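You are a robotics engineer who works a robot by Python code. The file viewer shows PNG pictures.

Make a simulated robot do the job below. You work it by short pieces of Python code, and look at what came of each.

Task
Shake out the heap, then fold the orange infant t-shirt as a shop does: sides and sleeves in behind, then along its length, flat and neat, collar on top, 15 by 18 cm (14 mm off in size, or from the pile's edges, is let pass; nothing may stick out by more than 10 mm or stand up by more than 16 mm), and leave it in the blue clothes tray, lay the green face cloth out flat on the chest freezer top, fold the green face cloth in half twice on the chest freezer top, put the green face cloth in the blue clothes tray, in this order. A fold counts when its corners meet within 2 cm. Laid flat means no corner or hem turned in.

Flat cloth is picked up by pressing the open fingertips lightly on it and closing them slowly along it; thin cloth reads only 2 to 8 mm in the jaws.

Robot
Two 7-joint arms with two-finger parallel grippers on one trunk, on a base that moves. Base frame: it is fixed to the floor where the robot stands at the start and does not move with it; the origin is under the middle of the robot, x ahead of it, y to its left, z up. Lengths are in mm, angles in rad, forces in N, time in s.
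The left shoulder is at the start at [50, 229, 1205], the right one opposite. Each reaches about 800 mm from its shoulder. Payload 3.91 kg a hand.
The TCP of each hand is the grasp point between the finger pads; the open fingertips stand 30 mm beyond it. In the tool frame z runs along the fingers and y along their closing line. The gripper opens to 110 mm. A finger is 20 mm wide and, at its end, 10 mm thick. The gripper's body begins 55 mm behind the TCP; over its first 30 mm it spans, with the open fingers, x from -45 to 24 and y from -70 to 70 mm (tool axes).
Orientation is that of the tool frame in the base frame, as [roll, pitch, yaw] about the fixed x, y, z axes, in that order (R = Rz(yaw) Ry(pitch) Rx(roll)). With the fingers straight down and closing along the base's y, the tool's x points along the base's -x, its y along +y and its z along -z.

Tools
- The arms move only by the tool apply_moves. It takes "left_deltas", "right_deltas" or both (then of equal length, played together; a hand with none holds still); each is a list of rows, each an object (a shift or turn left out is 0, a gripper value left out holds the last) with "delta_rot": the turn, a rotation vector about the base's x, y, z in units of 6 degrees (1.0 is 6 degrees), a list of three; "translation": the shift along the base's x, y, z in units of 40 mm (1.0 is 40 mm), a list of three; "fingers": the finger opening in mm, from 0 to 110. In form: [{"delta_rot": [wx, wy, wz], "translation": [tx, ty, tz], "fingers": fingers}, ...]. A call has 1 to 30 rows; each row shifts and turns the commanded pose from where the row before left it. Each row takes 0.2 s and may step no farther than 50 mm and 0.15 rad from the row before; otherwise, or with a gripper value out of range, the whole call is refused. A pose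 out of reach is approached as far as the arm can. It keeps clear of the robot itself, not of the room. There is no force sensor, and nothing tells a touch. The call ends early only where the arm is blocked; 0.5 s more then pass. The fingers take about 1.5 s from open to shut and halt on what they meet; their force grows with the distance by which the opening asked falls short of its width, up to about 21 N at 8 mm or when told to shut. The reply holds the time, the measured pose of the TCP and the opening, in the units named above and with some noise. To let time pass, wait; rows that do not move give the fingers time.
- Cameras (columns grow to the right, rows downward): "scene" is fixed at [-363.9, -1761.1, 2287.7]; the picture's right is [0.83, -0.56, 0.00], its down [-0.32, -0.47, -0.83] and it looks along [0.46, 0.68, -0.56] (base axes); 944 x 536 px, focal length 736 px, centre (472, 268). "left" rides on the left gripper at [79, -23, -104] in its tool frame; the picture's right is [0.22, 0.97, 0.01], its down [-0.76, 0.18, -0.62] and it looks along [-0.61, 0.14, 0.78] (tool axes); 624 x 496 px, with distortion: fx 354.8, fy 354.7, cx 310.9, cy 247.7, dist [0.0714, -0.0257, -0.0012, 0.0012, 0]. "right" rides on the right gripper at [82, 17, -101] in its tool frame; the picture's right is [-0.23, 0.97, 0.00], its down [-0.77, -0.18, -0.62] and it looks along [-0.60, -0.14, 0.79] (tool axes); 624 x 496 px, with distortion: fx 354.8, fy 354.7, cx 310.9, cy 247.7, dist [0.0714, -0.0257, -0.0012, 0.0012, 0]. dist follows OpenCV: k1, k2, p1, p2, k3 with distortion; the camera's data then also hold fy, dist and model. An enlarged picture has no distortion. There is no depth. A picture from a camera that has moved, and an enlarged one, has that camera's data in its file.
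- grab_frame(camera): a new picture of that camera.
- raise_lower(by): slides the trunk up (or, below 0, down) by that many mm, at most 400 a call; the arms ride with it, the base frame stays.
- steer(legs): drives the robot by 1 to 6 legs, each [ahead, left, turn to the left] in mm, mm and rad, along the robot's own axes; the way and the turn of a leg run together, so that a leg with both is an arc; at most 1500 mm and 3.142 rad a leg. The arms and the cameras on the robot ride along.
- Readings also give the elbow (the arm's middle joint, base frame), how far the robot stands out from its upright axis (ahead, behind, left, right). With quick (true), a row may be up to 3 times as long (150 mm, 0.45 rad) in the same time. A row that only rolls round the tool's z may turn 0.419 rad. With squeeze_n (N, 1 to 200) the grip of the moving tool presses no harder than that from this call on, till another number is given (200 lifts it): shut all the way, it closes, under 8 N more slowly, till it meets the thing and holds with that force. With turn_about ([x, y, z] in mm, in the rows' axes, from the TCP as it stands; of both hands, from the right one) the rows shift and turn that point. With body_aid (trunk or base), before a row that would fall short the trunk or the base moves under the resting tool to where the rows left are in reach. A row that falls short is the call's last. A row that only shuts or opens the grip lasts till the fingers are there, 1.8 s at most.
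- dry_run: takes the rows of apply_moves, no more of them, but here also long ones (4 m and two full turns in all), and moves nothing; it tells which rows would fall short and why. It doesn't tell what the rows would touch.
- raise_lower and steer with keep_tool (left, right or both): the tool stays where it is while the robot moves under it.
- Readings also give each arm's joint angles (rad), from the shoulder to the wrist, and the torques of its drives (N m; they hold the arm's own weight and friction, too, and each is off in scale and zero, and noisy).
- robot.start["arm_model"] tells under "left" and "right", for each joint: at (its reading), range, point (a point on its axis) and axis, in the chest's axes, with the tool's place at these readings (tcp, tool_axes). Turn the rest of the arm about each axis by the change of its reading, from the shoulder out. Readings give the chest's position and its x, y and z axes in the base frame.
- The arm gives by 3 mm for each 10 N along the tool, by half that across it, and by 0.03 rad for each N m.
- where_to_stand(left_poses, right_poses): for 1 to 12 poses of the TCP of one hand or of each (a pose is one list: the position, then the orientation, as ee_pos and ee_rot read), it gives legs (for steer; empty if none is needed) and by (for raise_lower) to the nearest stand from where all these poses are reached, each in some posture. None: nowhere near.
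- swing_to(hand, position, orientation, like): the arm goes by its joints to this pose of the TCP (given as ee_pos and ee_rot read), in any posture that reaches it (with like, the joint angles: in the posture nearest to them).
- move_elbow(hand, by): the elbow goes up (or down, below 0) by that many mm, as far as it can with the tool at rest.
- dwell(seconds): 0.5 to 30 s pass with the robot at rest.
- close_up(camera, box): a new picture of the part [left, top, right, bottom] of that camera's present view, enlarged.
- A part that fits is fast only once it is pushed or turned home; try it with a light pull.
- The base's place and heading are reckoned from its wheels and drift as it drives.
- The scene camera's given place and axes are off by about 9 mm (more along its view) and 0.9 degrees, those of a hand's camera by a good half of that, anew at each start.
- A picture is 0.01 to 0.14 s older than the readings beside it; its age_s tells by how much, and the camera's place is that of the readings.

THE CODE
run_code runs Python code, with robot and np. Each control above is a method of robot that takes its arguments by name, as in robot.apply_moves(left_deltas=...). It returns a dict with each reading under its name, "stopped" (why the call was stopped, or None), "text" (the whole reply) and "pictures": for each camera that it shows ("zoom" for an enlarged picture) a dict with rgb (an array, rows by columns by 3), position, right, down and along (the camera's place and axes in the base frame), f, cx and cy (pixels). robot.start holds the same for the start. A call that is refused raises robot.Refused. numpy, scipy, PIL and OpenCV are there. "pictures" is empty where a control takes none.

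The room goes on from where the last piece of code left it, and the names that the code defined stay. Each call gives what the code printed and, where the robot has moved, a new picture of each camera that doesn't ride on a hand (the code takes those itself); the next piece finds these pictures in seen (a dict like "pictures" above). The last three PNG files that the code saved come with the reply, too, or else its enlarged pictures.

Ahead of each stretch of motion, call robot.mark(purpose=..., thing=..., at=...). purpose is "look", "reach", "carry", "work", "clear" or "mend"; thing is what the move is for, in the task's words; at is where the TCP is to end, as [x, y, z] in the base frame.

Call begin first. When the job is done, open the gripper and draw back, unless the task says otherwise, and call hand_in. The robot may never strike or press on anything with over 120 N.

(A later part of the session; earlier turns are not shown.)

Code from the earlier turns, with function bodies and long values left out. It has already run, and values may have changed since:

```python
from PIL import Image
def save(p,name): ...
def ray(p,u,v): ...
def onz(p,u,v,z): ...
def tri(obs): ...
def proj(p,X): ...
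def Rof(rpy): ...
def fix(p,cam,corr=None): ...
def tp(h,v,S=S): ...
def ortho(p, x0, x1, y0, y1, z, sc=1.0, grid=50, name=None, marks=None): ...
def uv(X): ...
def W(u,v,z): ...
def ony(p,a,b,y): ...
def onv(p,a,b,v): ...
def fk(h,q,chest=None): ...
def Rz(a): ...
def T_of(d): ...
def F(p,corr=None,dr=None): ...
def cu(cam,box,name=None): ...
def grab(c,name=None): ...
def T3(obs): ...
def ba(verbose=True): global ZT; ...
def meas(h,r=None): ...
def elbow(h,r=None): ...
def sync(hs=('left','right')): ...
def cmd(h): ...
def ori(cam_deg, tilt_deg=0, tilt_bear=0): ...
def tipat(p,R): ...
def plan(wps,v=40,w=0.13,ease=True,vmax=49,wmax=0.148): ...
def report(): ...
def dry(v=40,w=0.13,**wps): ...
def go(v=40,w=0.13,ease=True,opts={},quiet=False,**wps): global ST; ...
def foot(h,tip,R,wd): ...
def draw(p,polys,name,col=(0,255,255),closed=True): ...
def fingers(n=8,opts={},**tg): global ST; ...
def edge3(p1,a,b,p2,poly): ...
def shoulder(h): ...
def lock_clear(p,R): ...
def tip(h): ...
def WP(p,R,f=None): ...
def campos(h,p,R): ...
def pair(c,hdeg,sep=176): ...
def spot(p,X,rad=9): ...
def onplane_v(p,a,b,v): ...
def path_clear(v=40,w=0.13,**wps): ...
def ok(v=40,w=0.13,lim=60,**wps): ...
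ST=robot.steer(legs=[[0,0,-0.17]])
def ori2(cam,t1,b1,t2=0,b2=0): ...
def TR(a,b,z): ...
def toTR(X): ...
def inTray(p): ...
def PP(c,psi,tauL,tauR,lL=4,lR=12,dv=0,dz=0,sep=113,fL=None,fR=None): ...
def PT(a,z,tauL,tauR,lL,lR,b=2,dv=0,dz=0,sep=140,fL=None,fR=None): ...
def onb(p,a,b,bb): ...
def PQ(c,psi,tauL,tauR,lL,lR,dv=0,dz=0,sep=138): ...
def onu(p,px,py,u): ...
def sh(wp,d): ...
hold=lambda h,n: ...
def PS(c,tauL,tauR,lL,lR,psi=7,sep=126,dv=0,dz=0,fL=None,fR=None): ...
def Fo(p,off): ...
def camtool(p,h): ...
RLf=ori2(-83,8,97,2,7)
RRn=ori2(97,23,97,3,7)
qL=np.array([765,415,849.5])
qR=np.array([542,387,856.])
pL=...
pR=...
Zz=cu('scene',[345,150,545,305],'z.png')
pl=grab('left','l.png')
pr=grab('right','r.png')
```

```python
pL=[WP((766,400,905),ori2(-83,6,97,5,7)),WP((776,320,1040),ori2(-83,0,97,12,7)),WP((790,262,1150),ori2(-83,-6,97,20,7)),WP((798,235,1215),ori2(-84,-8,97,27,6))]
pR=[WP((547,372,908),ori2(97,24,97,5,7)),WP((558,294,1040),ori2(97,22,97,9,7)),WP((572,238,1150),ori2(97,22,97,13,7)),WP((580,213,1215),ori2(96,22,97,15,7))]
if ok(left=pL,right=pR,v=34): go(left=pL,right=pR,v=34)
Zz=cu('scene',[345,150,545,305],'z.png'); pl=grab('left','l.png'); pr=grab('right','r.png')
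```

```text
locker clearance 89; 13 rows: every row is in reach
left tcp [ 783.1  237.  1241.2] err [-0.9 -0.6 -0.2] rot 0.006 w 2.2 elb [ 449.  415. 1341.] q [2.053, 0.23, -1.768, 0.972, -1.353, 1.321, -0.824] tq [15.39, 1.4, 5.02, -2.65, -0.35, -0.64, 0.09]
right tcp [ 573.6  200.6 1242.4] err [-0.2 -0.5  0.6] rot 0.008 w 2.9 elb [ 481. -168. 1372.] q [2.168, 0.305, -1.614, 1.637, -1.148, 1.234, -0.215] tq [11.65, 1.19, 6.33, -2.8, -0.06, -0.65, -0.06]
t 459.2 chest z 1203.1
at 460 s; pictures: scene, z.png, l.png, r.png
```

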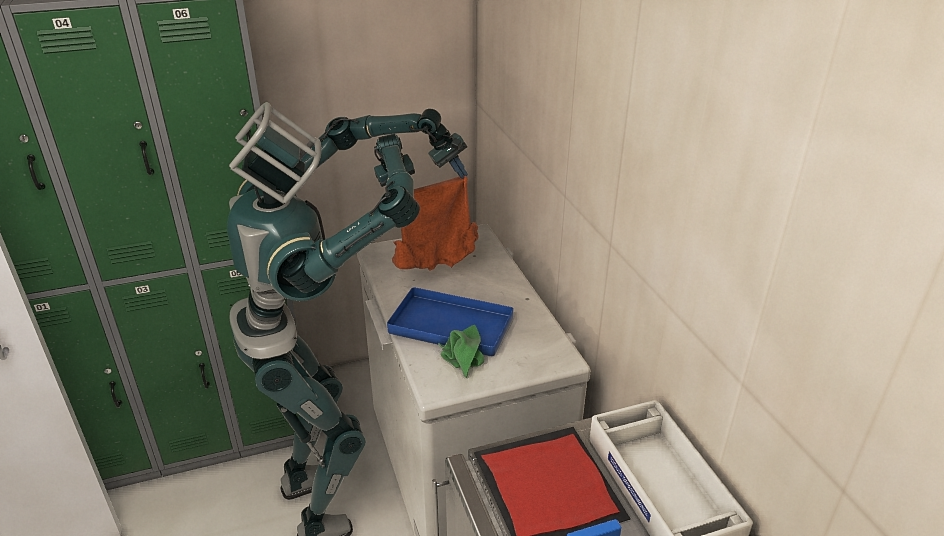

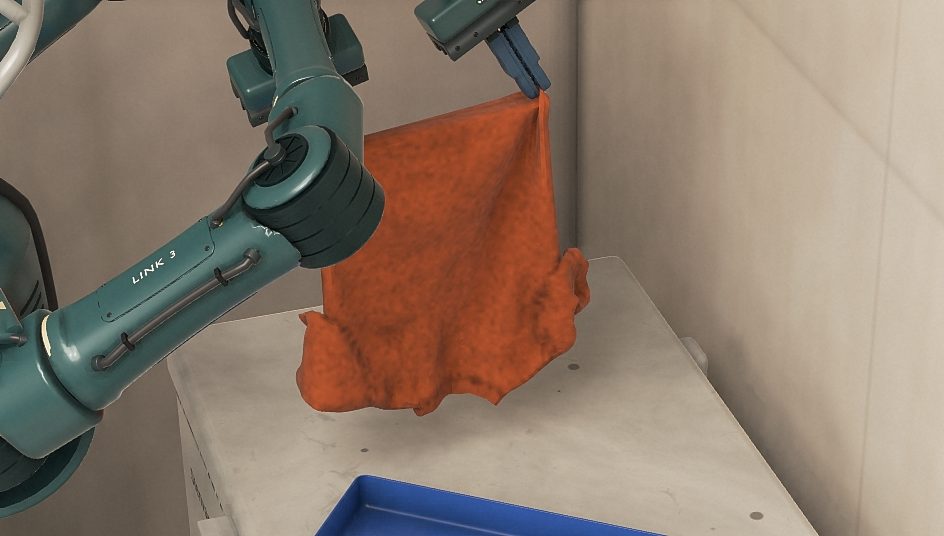

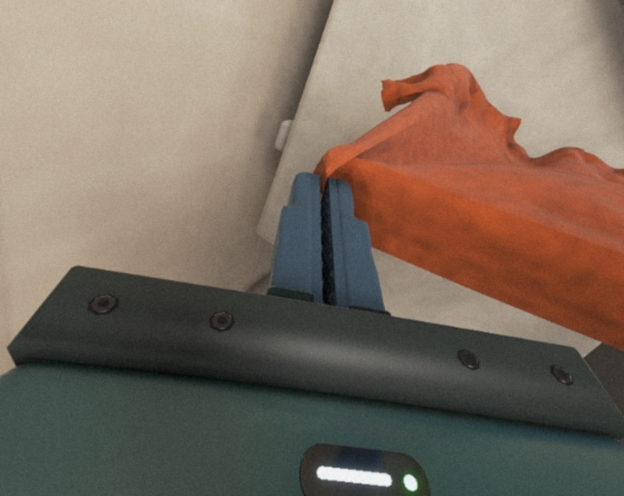

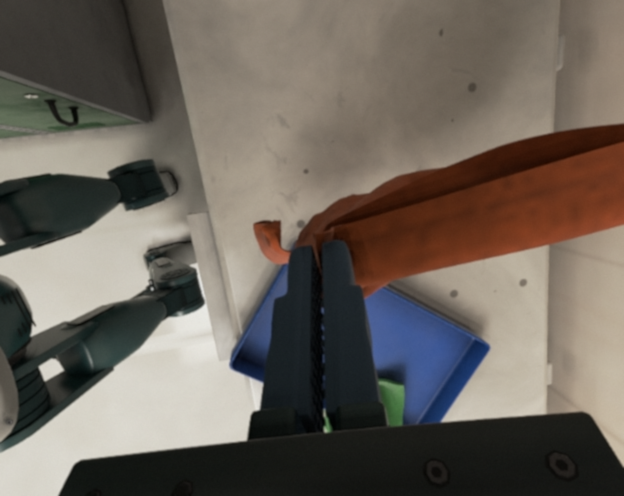

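```python
def PH(c,tl,tr,ll,lr,psi=5,sep=219):
    a,b=PP(c,psi,tl,tr,ll,lr,0,0,sep); return a,b
seq=[PH((690,180,1172),8,-16,-28,16),PH((690,205,1128),6,-18,-26,14),PH((688,292,1046),0,-22,-18,10),PH((686,382,952),-6,-28,-14,6),PH((684,448,886),-10,-35,-12,5),PH((683,470,864),-10,-38,-11,5)]
pL=[a for a,b in seq]; pR=[b for a,b in seq]
if ok(left=pL,right=pR,v=27): go(left=pL,right=pR,v=27)
Zz=cu('scene',[355,210,505,305],'z.png'); pl=grab('left','l.png'); pr=grab('right','r.png')
```

```text
locker clearance 88; 19 rows: every row is in reach
left tcp [786.3 472.9 893. ] err [-0.5 -1.   0. ] rot 0.005 w 2.2 elb [ 467.  457. 1168.] q [1.48, 0.358, -1.997, 0.623, -1.475, 1.096, -1.262] tq [17.4, 0.47, 3.46, -2.77, -0.33, -0.36, 0.13]
right tcp [573.2 441.1 888.1] err [ 0.1 -0.8  0.6] rot 0.006 w 2.9 elb [ 470.   47. 1104.] q [1.21, -0.41, -1.667, 0.74, -1.607, 0.719, -0.492] tq [12.15, -4.3, 4.98, 2.03, 0.31, -0.67, -0.05]
t 468.5 chest z 1203.1
at 469 s; pictures: scene, z.png, l.png, r.png
```

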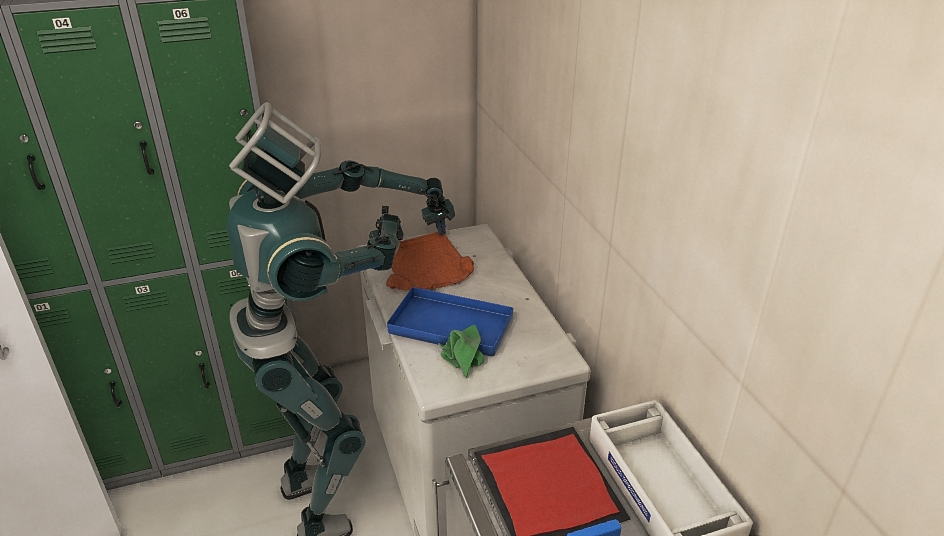

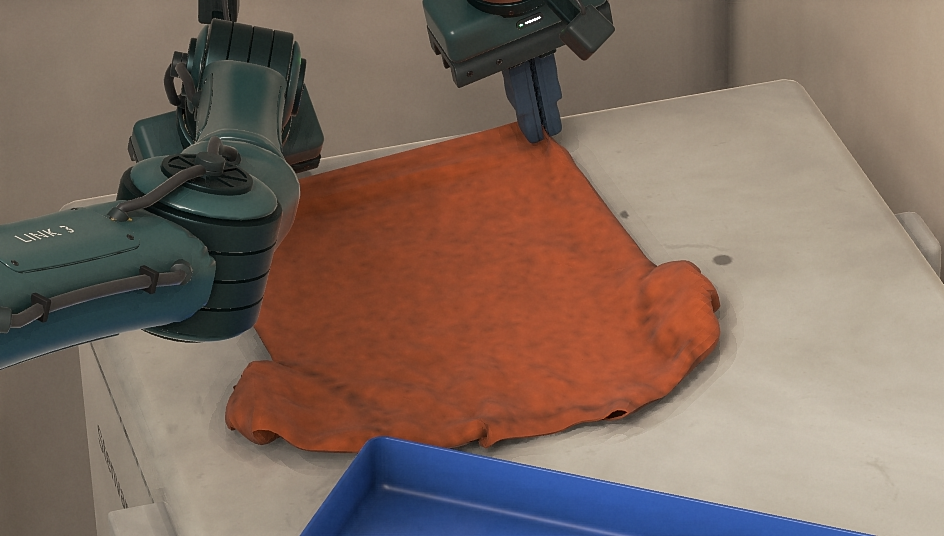

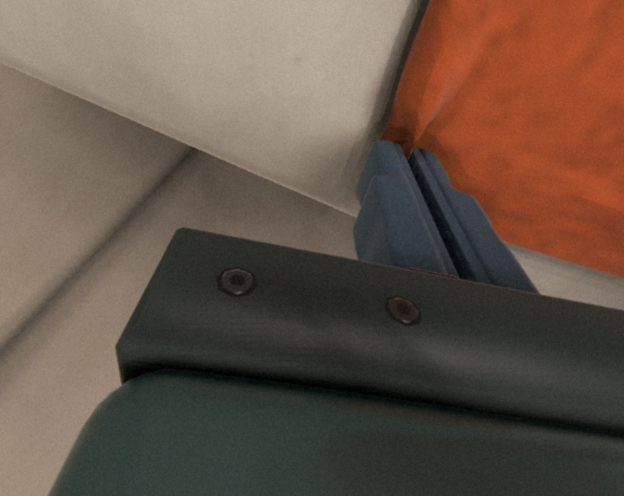

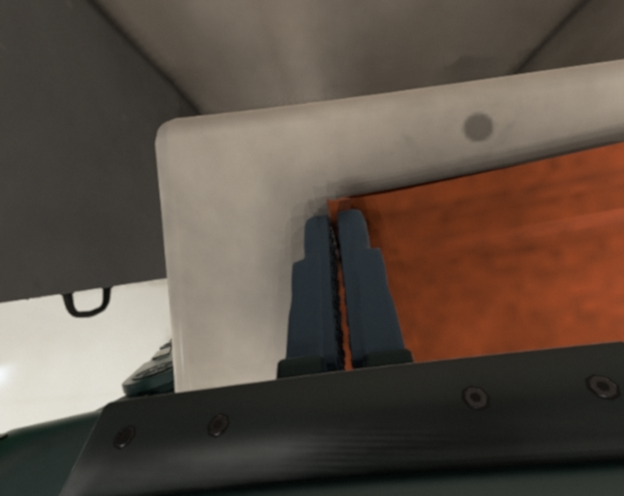

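```python
Rl_=cmd('left')[1]; Rr_=cmd('right')[1]; tl=tip('left'); tr=tip('right')
pL=[WP(tl+[0,0,-7],Rl_),WP(tl+[3,0,-7],Rl_,24),WP(tl+[10,-4,25],Rl_,28),WP((815,330,965),ori2(-85,2,97,16,5),36),WP((822,215,975),ori2(-88,-4,97,20,5),38)]
pR=[WP(tr+[0,-2,-3],Rr_),WP(tr+[-3,-2,-3],Rr_,24),WP(tr+[-10,-10,28],Rr_,28),WP((550,340,965),ori2(95,18,97,3,5),36),WP((540,245,975),ori2(92,6,97,3,5),38)]
if ok(left=pL,right=pR,v=[8,1.1,20,36,36]): go(left=pL,right=pR,v=[8,1.1,20,36,36])
pl=grab('left','l.png'); pr=grab('right','r.png'); Zz=cu('scene',[355,210,505,305],'z.png')
```

```text
locker clearance 92; 14 rows: every row is in reach
left tcp [ 810.6  215.  1002.7] err [-1.  -1.1 -0.4] rot 0.004 w 38.1 elb [ 490.  375. 1228.] q [1.676, 0.087, -1.925, 0.834, -1.447, 1.077, -0.873] tq [17.86, 1.02, 4.55, -2.01, -0.3, -0.38, 0.15]
right tcp [ 538.2  240.9 1005.5] err [-0.7 -0.9  0.7] rot 0.003 w 37.8 elb [ 533.  -78. 1233.] q [1.677, 0.028, -1.709, 1.59, -1.513, 1.33, 0.044] tq [12.4, 0.41, 7.12, -0.9, -0.01, -0.29, -0.13]
t 472.3 chest z 1202.2
at 472 s; pictures: scene, l.png, r.png, z.png
```

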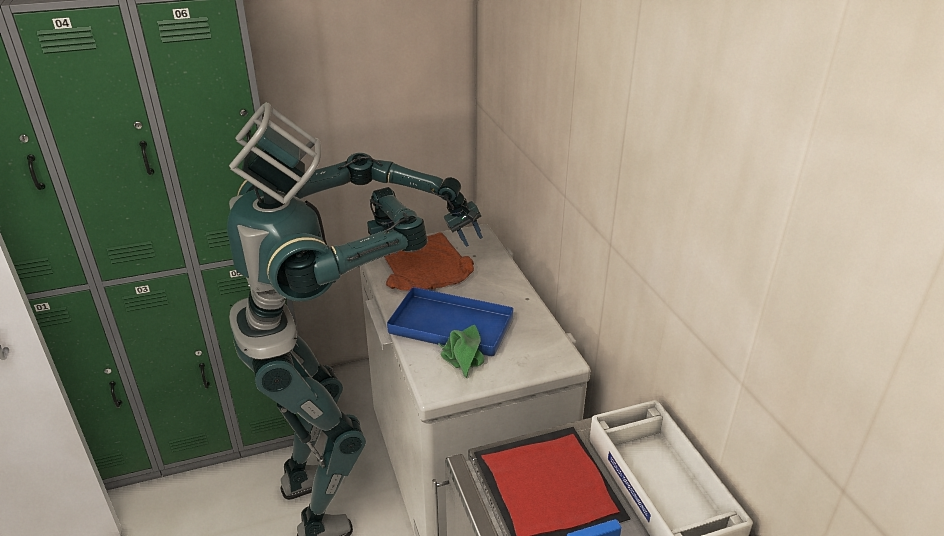

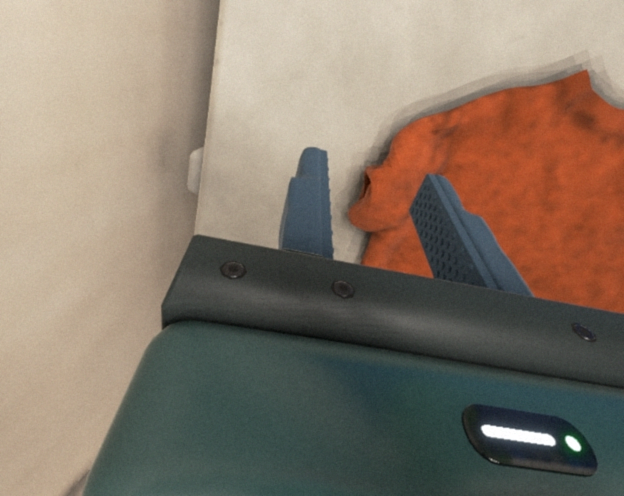

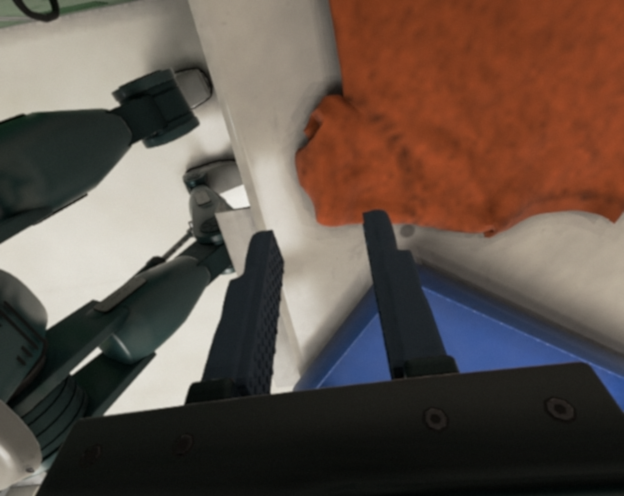

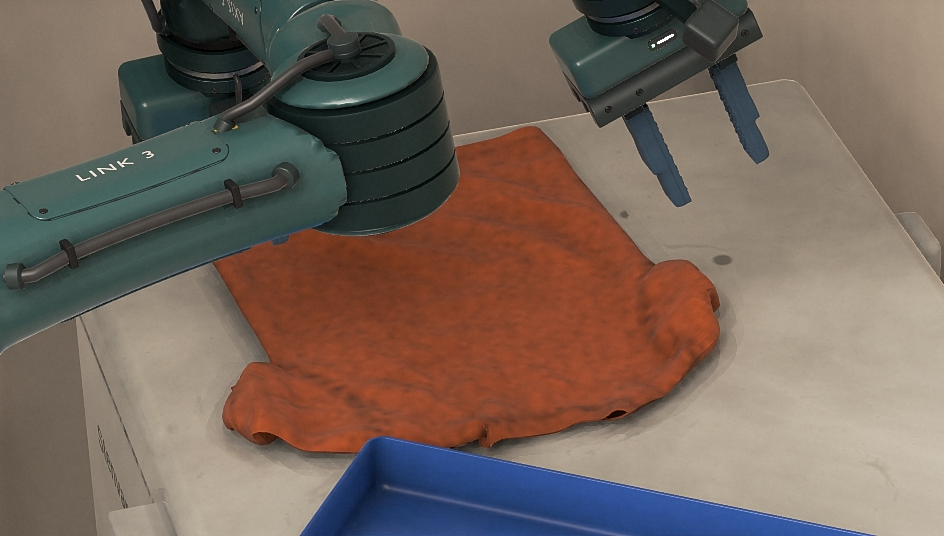

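```python
LF=pl;RF=pr;ZF=Zz
a1=ortho(F(ZF),490,880,130,520,854,1.25,grid=50); a2=ortho(F(RF),490,880,130,520,854,1.25,grid=50); a3=ortho(F(LF),490,880,130,520,854,1.25,grid=50)
Image.fromarray(np.vstack([np.hstack([a1,a2]),np.hstack([a3,a3*0])])).save('o1.png')
Rz_=cu('right',[270,70,470,245],'rz.png'); Lz=cu('left',[320,90,520,250],'lz.png')
```

```text
at 472 s; pictures: o1.png, rz.png, lz.png
```

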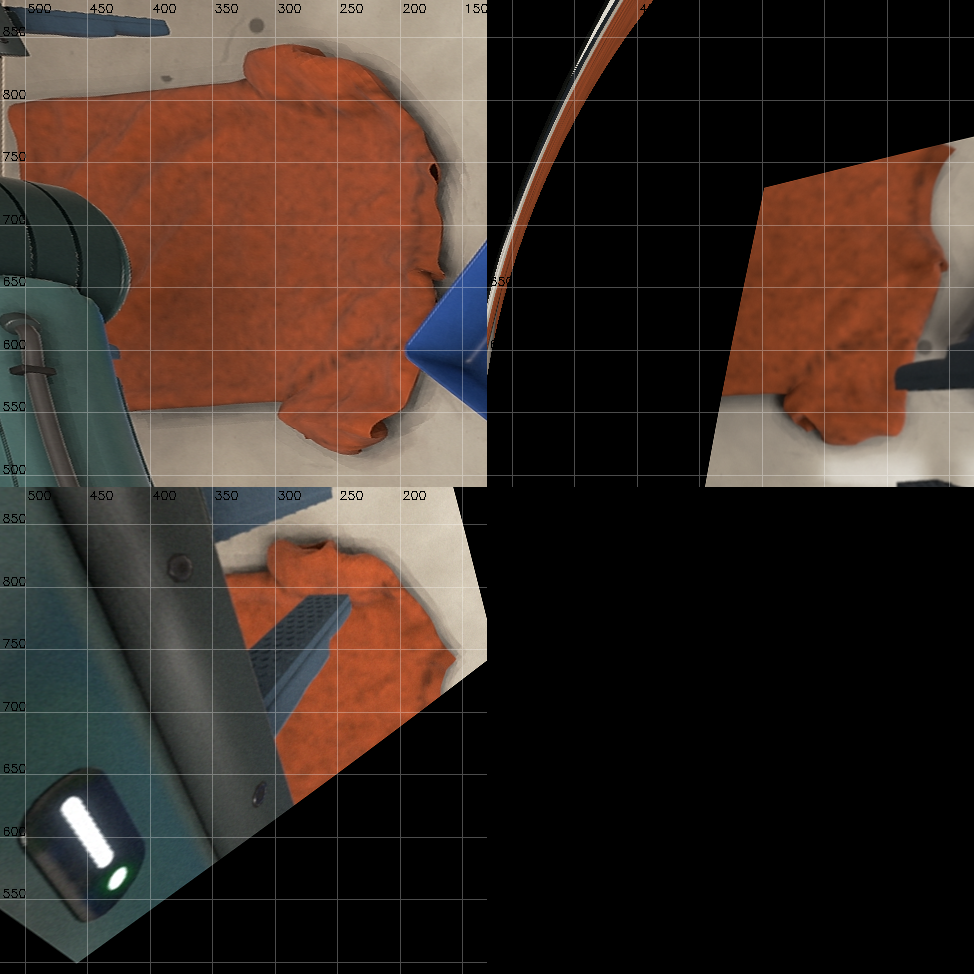

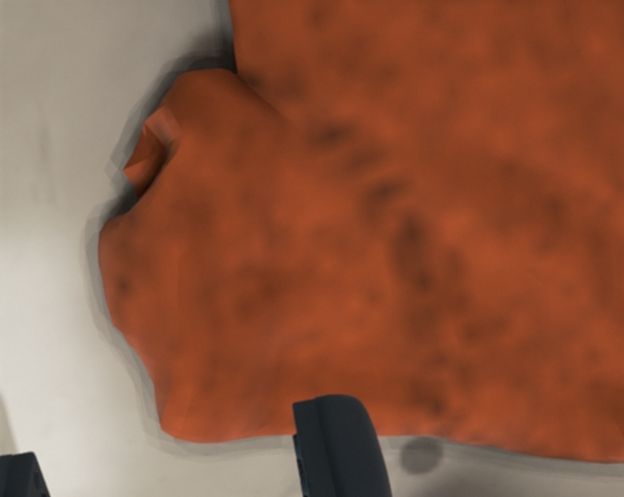

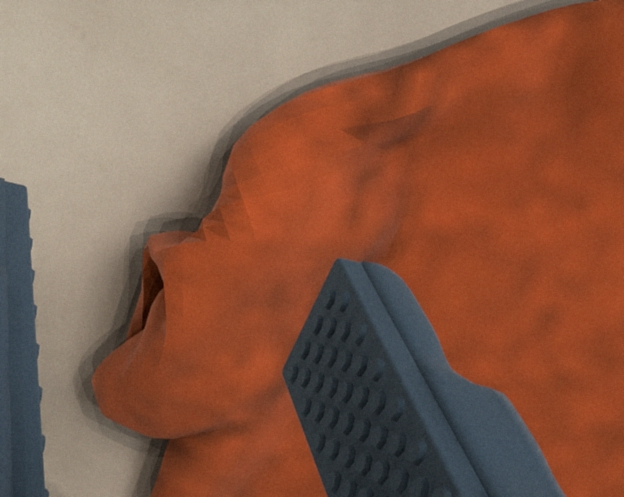

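```python
RLs=ori2(-86,0,97,19,-4); RRs=ori2(92,4,97,3,2)
qL=np.array([831,272,854.]); qR=np.array([533,240,852.5])
pL=[WP(qL+[-4,-2,44],RLs,32)]; pR=[WP(qR+[0,0,44],RRs,32)]
if ok(left=pL,right=pR,v=28): go(left=pL,right=pR,v=28)
pl=grab('left'); pr=grab('right')
draw(pl,foot('left',qL+[0,0,6],RLs,32),'l.png'); draw(pr,foot('right',qR+[0,0,5],RRs,32),'r.png')
```

```text
locker clearance 105; 5 rows: every row is in reach
left tcp [816.3 269.6 925.7] err [-0.9 -1.  -0.7] rot 0.006 w 32.8 elb [ 488.  391. 1183.] q [1.534, 0.136, -1.946, 0.744, -1.47, 0.983, -0.955] tq [17.61, 0.05, 3.98, -1.89, -0.27, -0.34, 0.16]
right tcp [530.5 237.3 926.5] err [-1.2 -0.6  0.1] rot 0.003 w 32.3 elb [ 532.  -67. 1194.] q [1.56, -0.009, -1.833, 1.567, -1.637, 1.241, 0.089] tq [13.05, 0.11, 6.79, 0.15, -0.09, -0.23, -0.08]
t 473.6 chest z 1202.2
at 474 s; pictures: scene, l.png, r.png
```

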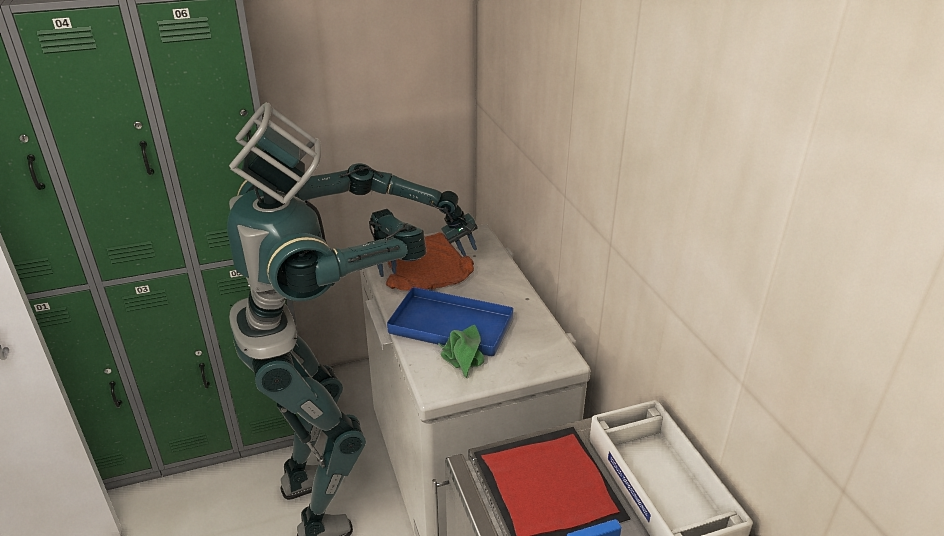

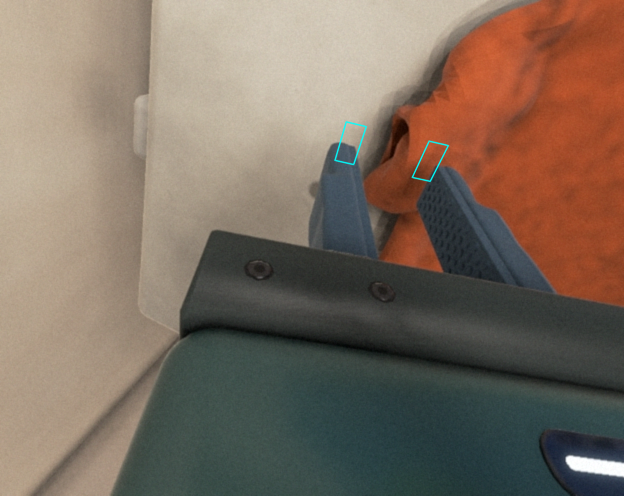

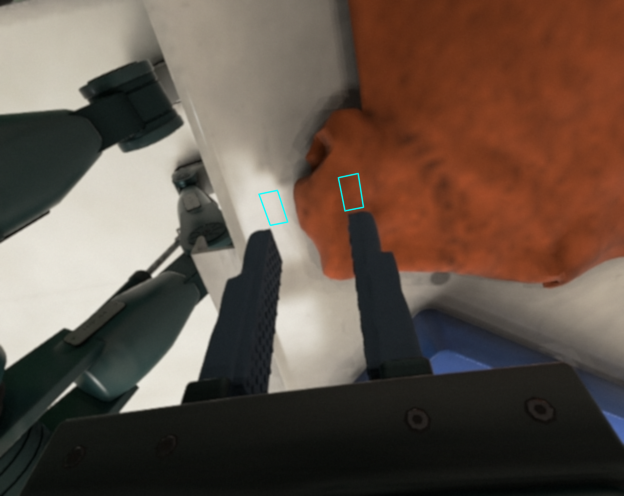

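```python
report()
ps=grab('scene','s.png')
pl=grab('left','l.png')
pr=grab('right','r.png')
```

```text
left tcp [816.3 269.6 925.7] err [-0.9 -1.  -0.7] rot 0.006 w 32.8 elb [ 488.  391. 1183.] q [1.534, 0.136, -1.946, 0.744, -1.47, 0.983, -0.955] tq [17.61, 0.05, 3.98, -1.89, -0.27, -0.34, 0.16]
right tcp [530.5 237.3 926.5] err [-1.2 -0.6  0.1] rot 0.003 w 32.3 elb [ 532.  -67. 1194.] q [1.56, -0.009, -1.833, 1.567, -1.637, 1.241, 0.089] tq [13.05, 0.11, 6.79, 0.15, -0.09, -0.23, -0.08]
t 473.6 chest z 1202.2
at 474 s; pictures: s.png, l.png, r.png
```

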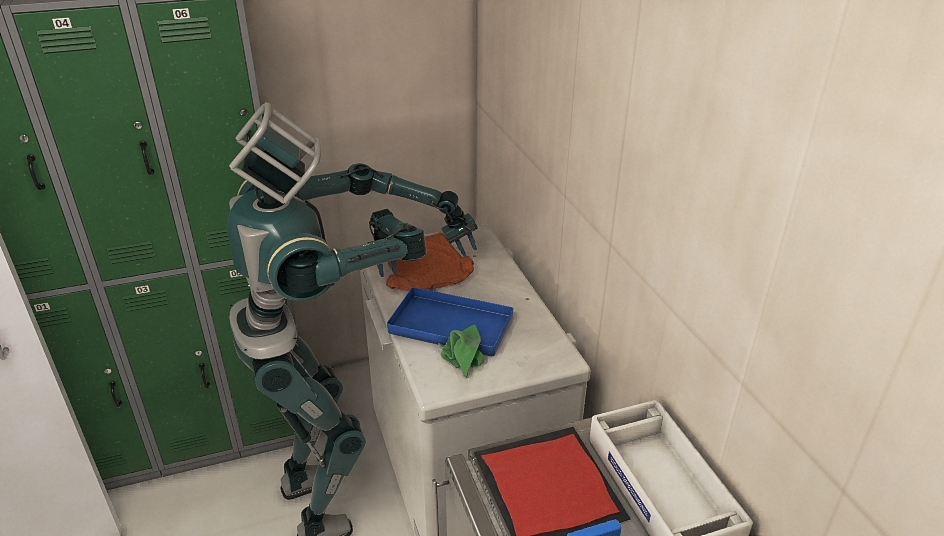

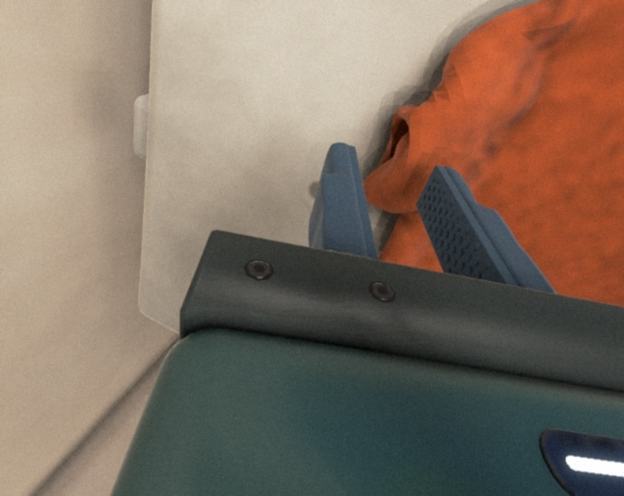

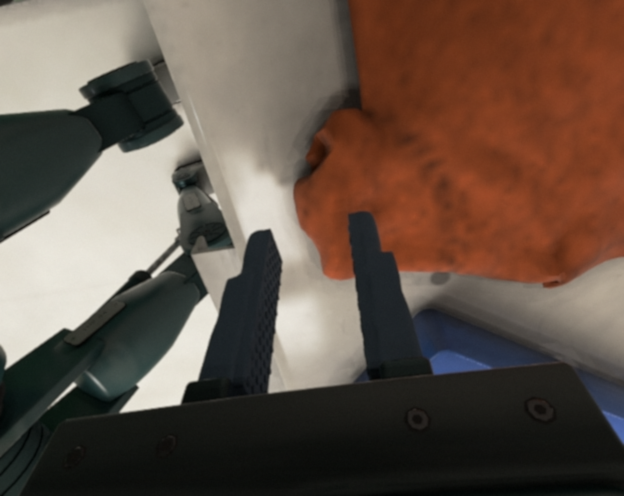

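```python
pz=cu('scene',[355,210,505,305],'z.png')
a=ortho(F(pl),480,900,100,540,853,1.5,name='ol.png')
b=ortho(F(pr),480,900,100,540,853,1.5,name='or.png')
```

```text
at 474 s; pictures: z.png, ol.png, or.png
```

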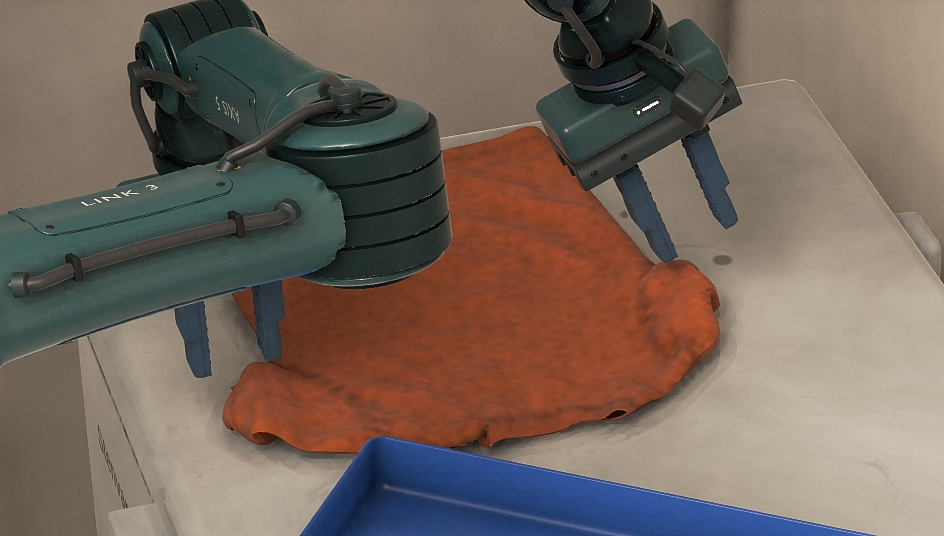

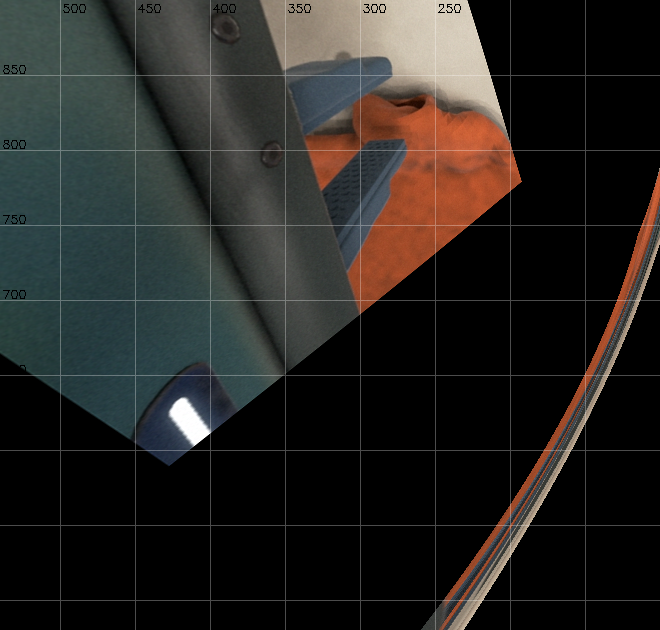

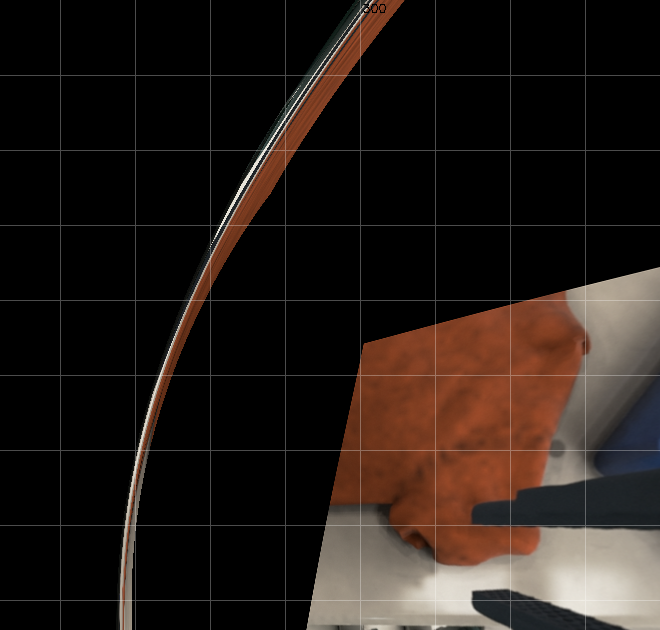

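```python
qL=np.array([831,272,854.]); qR=np.array([533,240,852.5])
robot.mark(purpose='reach',thing='sleeves of the orange infant t-shirt',at=W(*tipat(qL,RLs)).tolist())
go(left=[WP(qL,RLs,32)],right=[WP(qR,RRs,32)],v=20)
fingers(7,left=0,right=0)
pz=cu('scene',[355,210,505,305],'z.png')
pl=grab('left','l.png'); pr=grab('right','r.png')
```

```text
left tcp [820.2 271.6 886.4] err [-1.1 -1.1  4. ] rot 0.009 w 32.3 elb [ 487.  371. 1154.] q [1.436, 0.075, -1.936, 0.592, -1.464, 0.937, -1.038] tq [13.13, 0.86, 2.34, -1.24, -0.11, -0.06, 0.12]
right tcp [530.6 237.1 883.8] err [-1.1 -0.8  1.4] rot 0.005 w 32.3 elb [ 529.  -61. 1169.] q [1.484, -0.03, -1.894, 1.515, -1.702, 1.18, 0.082] tq [12.25, 0.19, 6.19, 0.52, -0.02, -0.21, -0.06]
t 474.8 chest z 1202.6
left tcp [819.8 272.  882.5] err [-1.4 -0.7  0.1] rot 0.006 w 3.1 elb [ 487.  370. 1152.] q [1.431, 0.073, -1.934, 0.585, -1.464, 0.935, -1.04] tq [16.15, -0.08, 3.18, -1.57, -0.08, -0.3, 0.13]
right tcp [530.8 237.1 884.3] err [-0.9 -0.8  1.9] rot 0.006 w 3.5 elb [ 529.  -61. 1170.] q [1.485, -0.028, -1.892, 1.52, -1.702, 1.18, 0.087] tq [11.5, -0.24, 5.9, 0.44, 0.15, -0.17, -0.12]
t 478.0 chest z 1202.4
at 478 s; pictures: scene, z.png, l.png, r.png
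```

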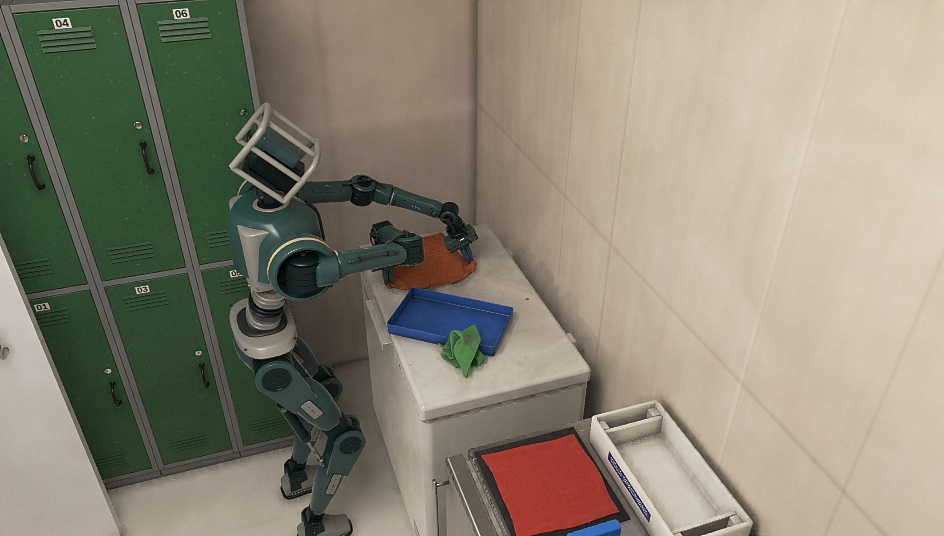

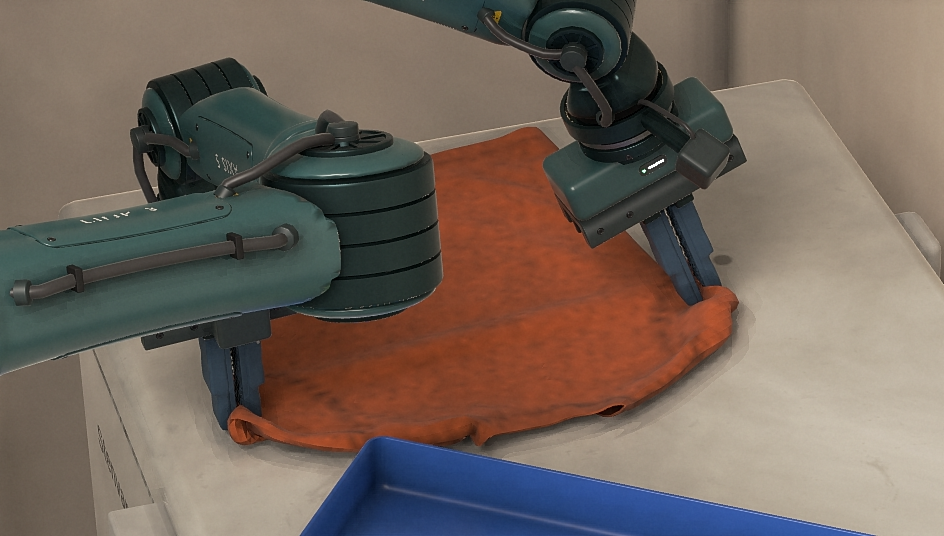

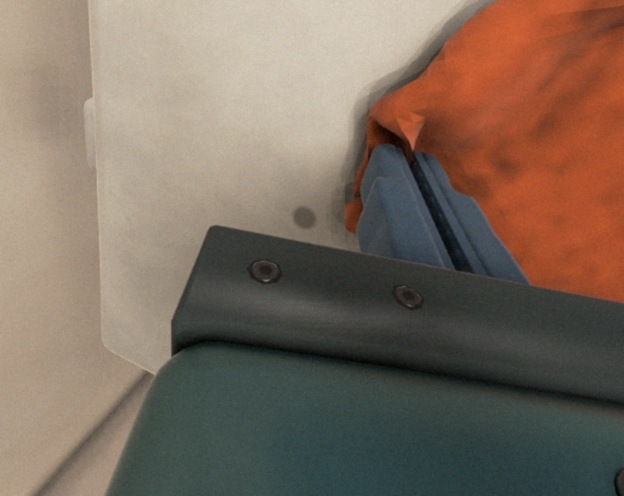

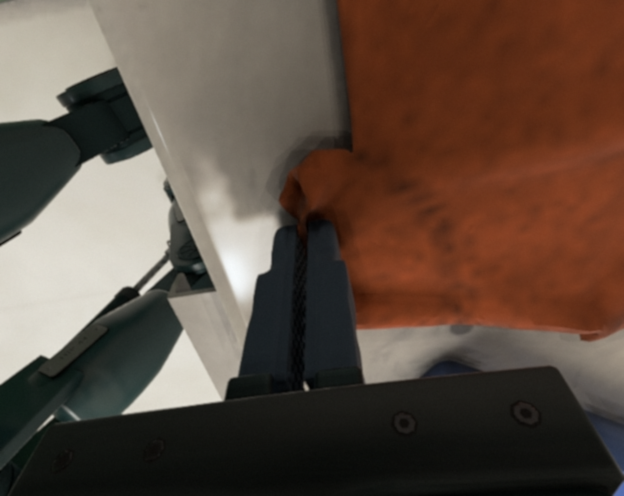

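```python
robot.mark(purpose='work',thing='far sleeve of the orange infant t-shirt, folded in behind',at=W(780,266,935).tolist())
wl=[WP((818,271,880),ori2(-86,0,97,16,-4)),WP((785,267,908),ori2(-86,0,97,12,-2))]
if ok(left=wl,v=22): go(left=wl,v=22)
pz=cu('scene',[355,210,505,305],'z.png')
pl=grab('left','l.png'); pr=grab('right','r.png')
```

```text
locker clearance 101; 5 rows: every row is in reach
left tcp [777.4 266.5 937.2] err [-1.3 -0.7 -0.1] rot 0.005 w 3.1 elb [ 484.  411. 1201.] q [1.588, 0.202, -1.943, 0.915, -1.45, 1.112, -0.88] tq [16.57, -0.18, 5.14, -1.93, -0.07, -0.09, 0.09]
right tcp [530.8 237.1 884.2] err [-0.9 -0.8  1.8] rot 0.006 w 3.5 elb [ 529.  -61. 1170.] q [1.485, -0.028, -1.892, 1.52, -1.702, 1.18, 0.086] tq [11.71, -0.46, 5.82, 0.21, 0.09, -0.1, -0.13]
t 479.5 chest z 1202.4
at 480 s; pictures: scene, z.png, l.png, r.png
```

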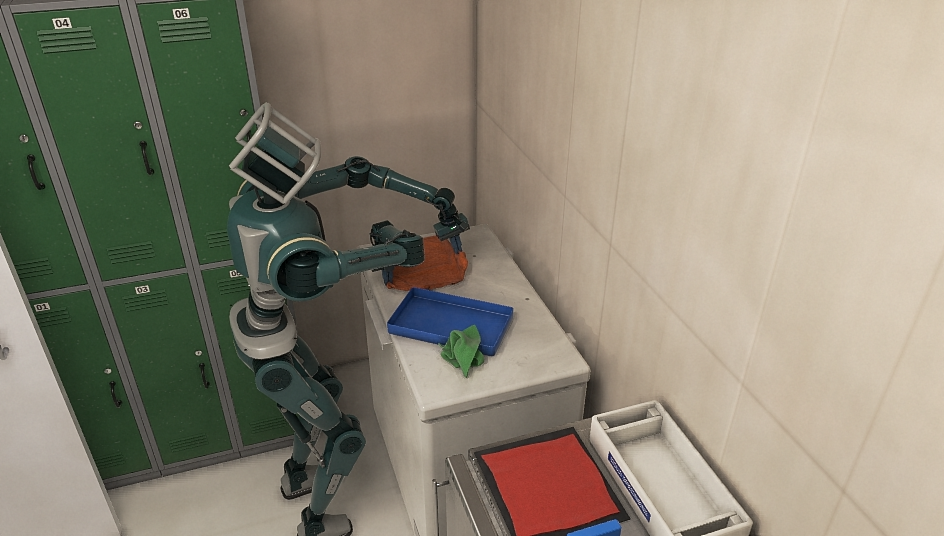

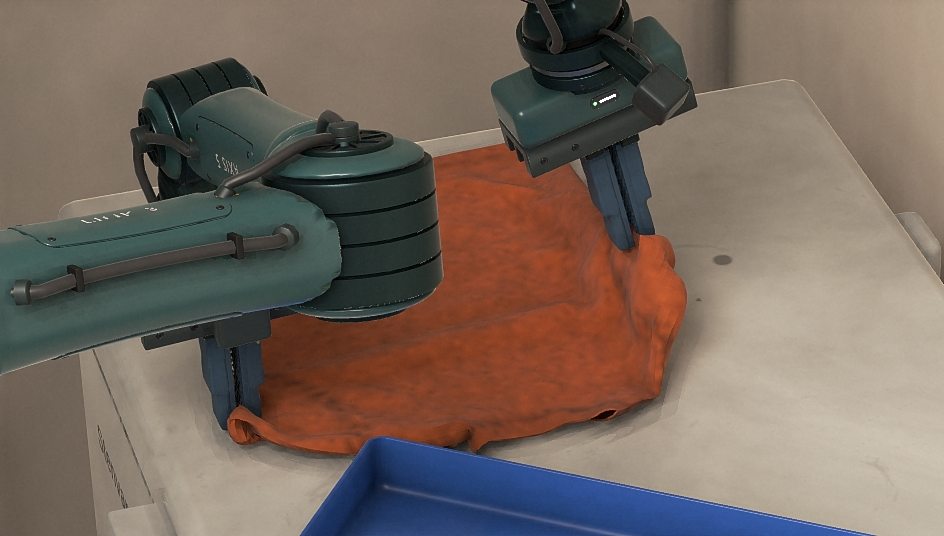

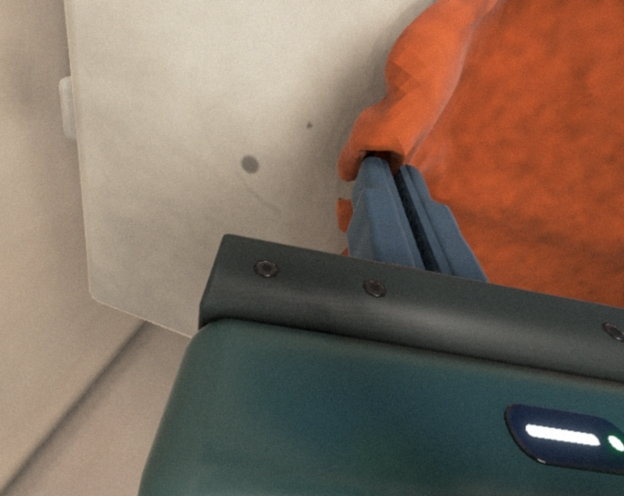

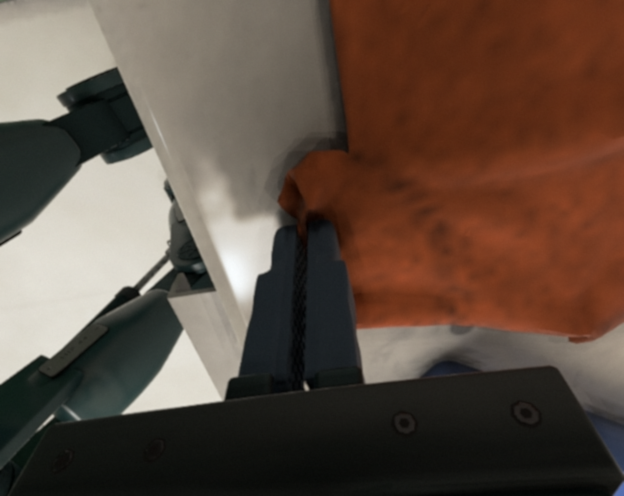

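```python
pz2=cu('scene',[430,230,500,295],'z2.png')
pl2=cu('left',[280,0,560,280],'l2.png')
ortho(F(pz),480,900,100,540,853,1.6,name='os.png');
```

```text
at 480 s; pictures: z2.png, l2.png, os.png
```

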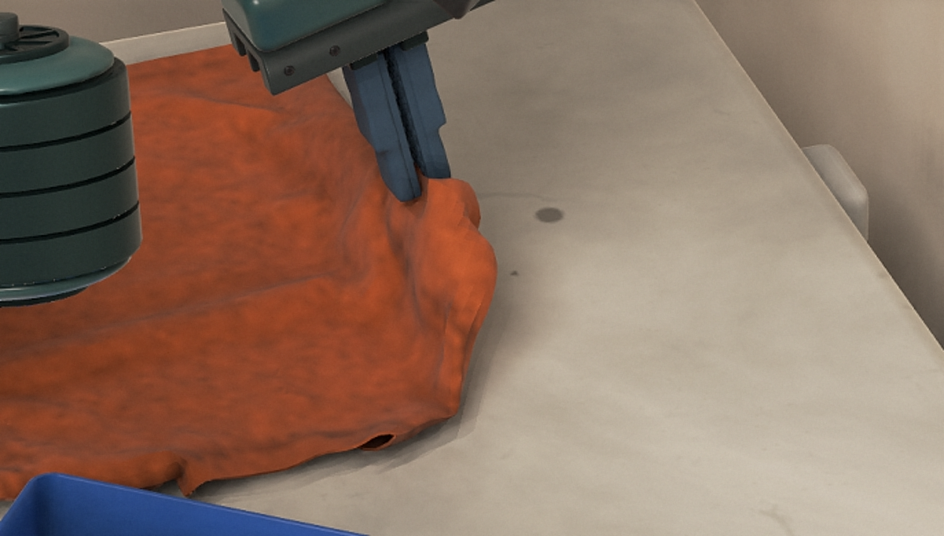

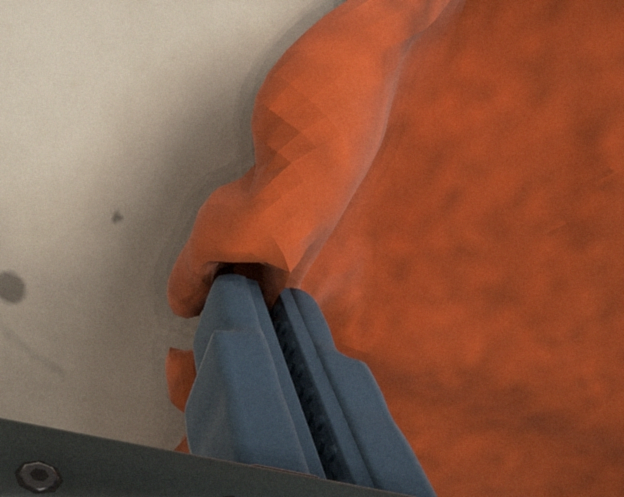

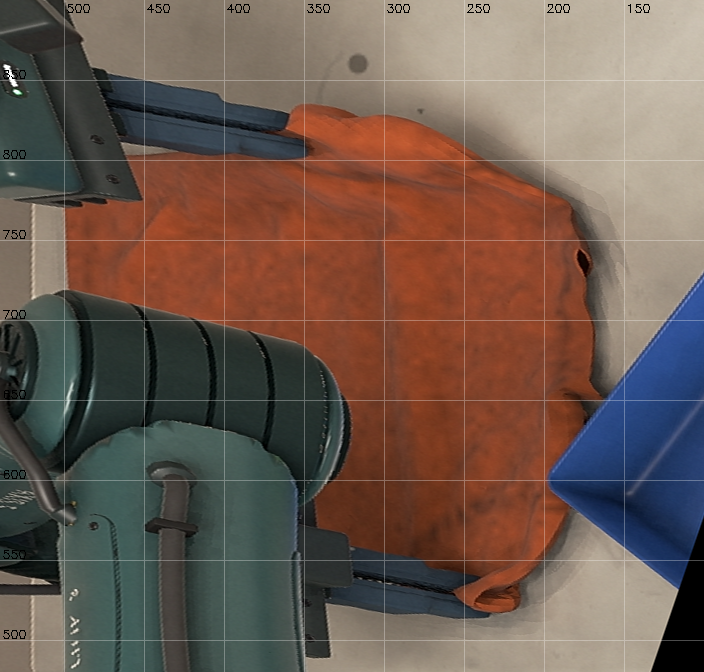

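```python
a=ortho(F(pl),600,900,100,400,853,2.2,grid=25,name='ol.png')
b=ortho(F(pr),480,780,100,400,853,2.2,grid=25,name='or.png')
```

```text
at 480 s; pictures: ol.png, or.png
```

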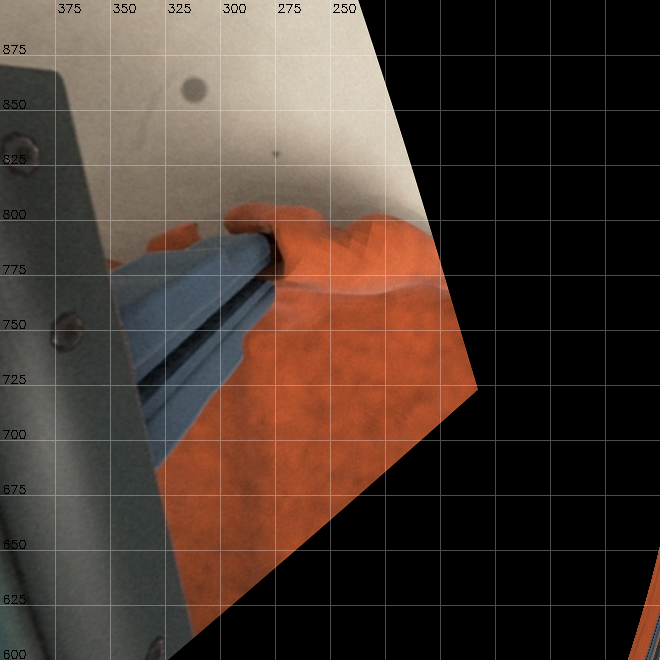

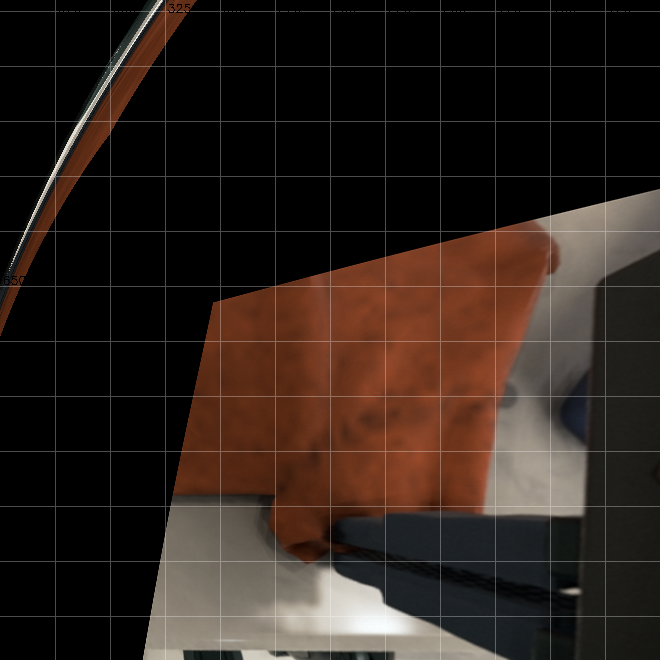

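```python
robot.mark(purpose='work',thing='far sleeve of the orange infant t-shirt, folded in behind',at=W(690,258,900).tolist())
wl=[WP((750,264,912),ori2(-86,0,97,6,0)),WP((715,261,895),ori2(-86,0,97,0,0)),WP((688,258,871),ori2(-86,0,97,-4,4))]
RR1=ori2(92,4,97,12,2)
wr=[WP(qR+[0,0,1],ori2(92,4,97,7,2)),WP(qR+[0,0,2],RR1),(None,None,None)]
if ok(left=wl,right=wr,v=22): go(left=wl,right=wr,v=22)
pz=cu('scene',[355,210,505,305],'z.png')
pl=grab('left','l.png'); pr=grab('right','r.png')
```

```text
locker clearance 96; 6 rows: every row is in reach
left tcp [689.4 258.  899.7] err [-0.7 -0.2 -1.2] rot 0.003 w 3.1 elb [ 478.  431. 1193.] q [1.564, 0.271, -1.974, 1.122, -1.344, 1.251, -0.794] tq [16.47, 0.42, 5.4, -0.81, 0.04, 0.13, 0.19]
right tcp [527.  237.  884.6] err [-0.  -0.7  0.8] rot 0.007 w 3.3 elb [ 530.  -54. 1182.] q [1.525, -0.052, -1.951, 1.613, -1.861, 1.168, 0.26] tq [12.19, 0.2, 6.65, 0.08, -0.17, -0.1, -0.09]
t 481.3 chest z 1203.0
at 482 s; pictures: scene, z.png, l.png, r.png
```

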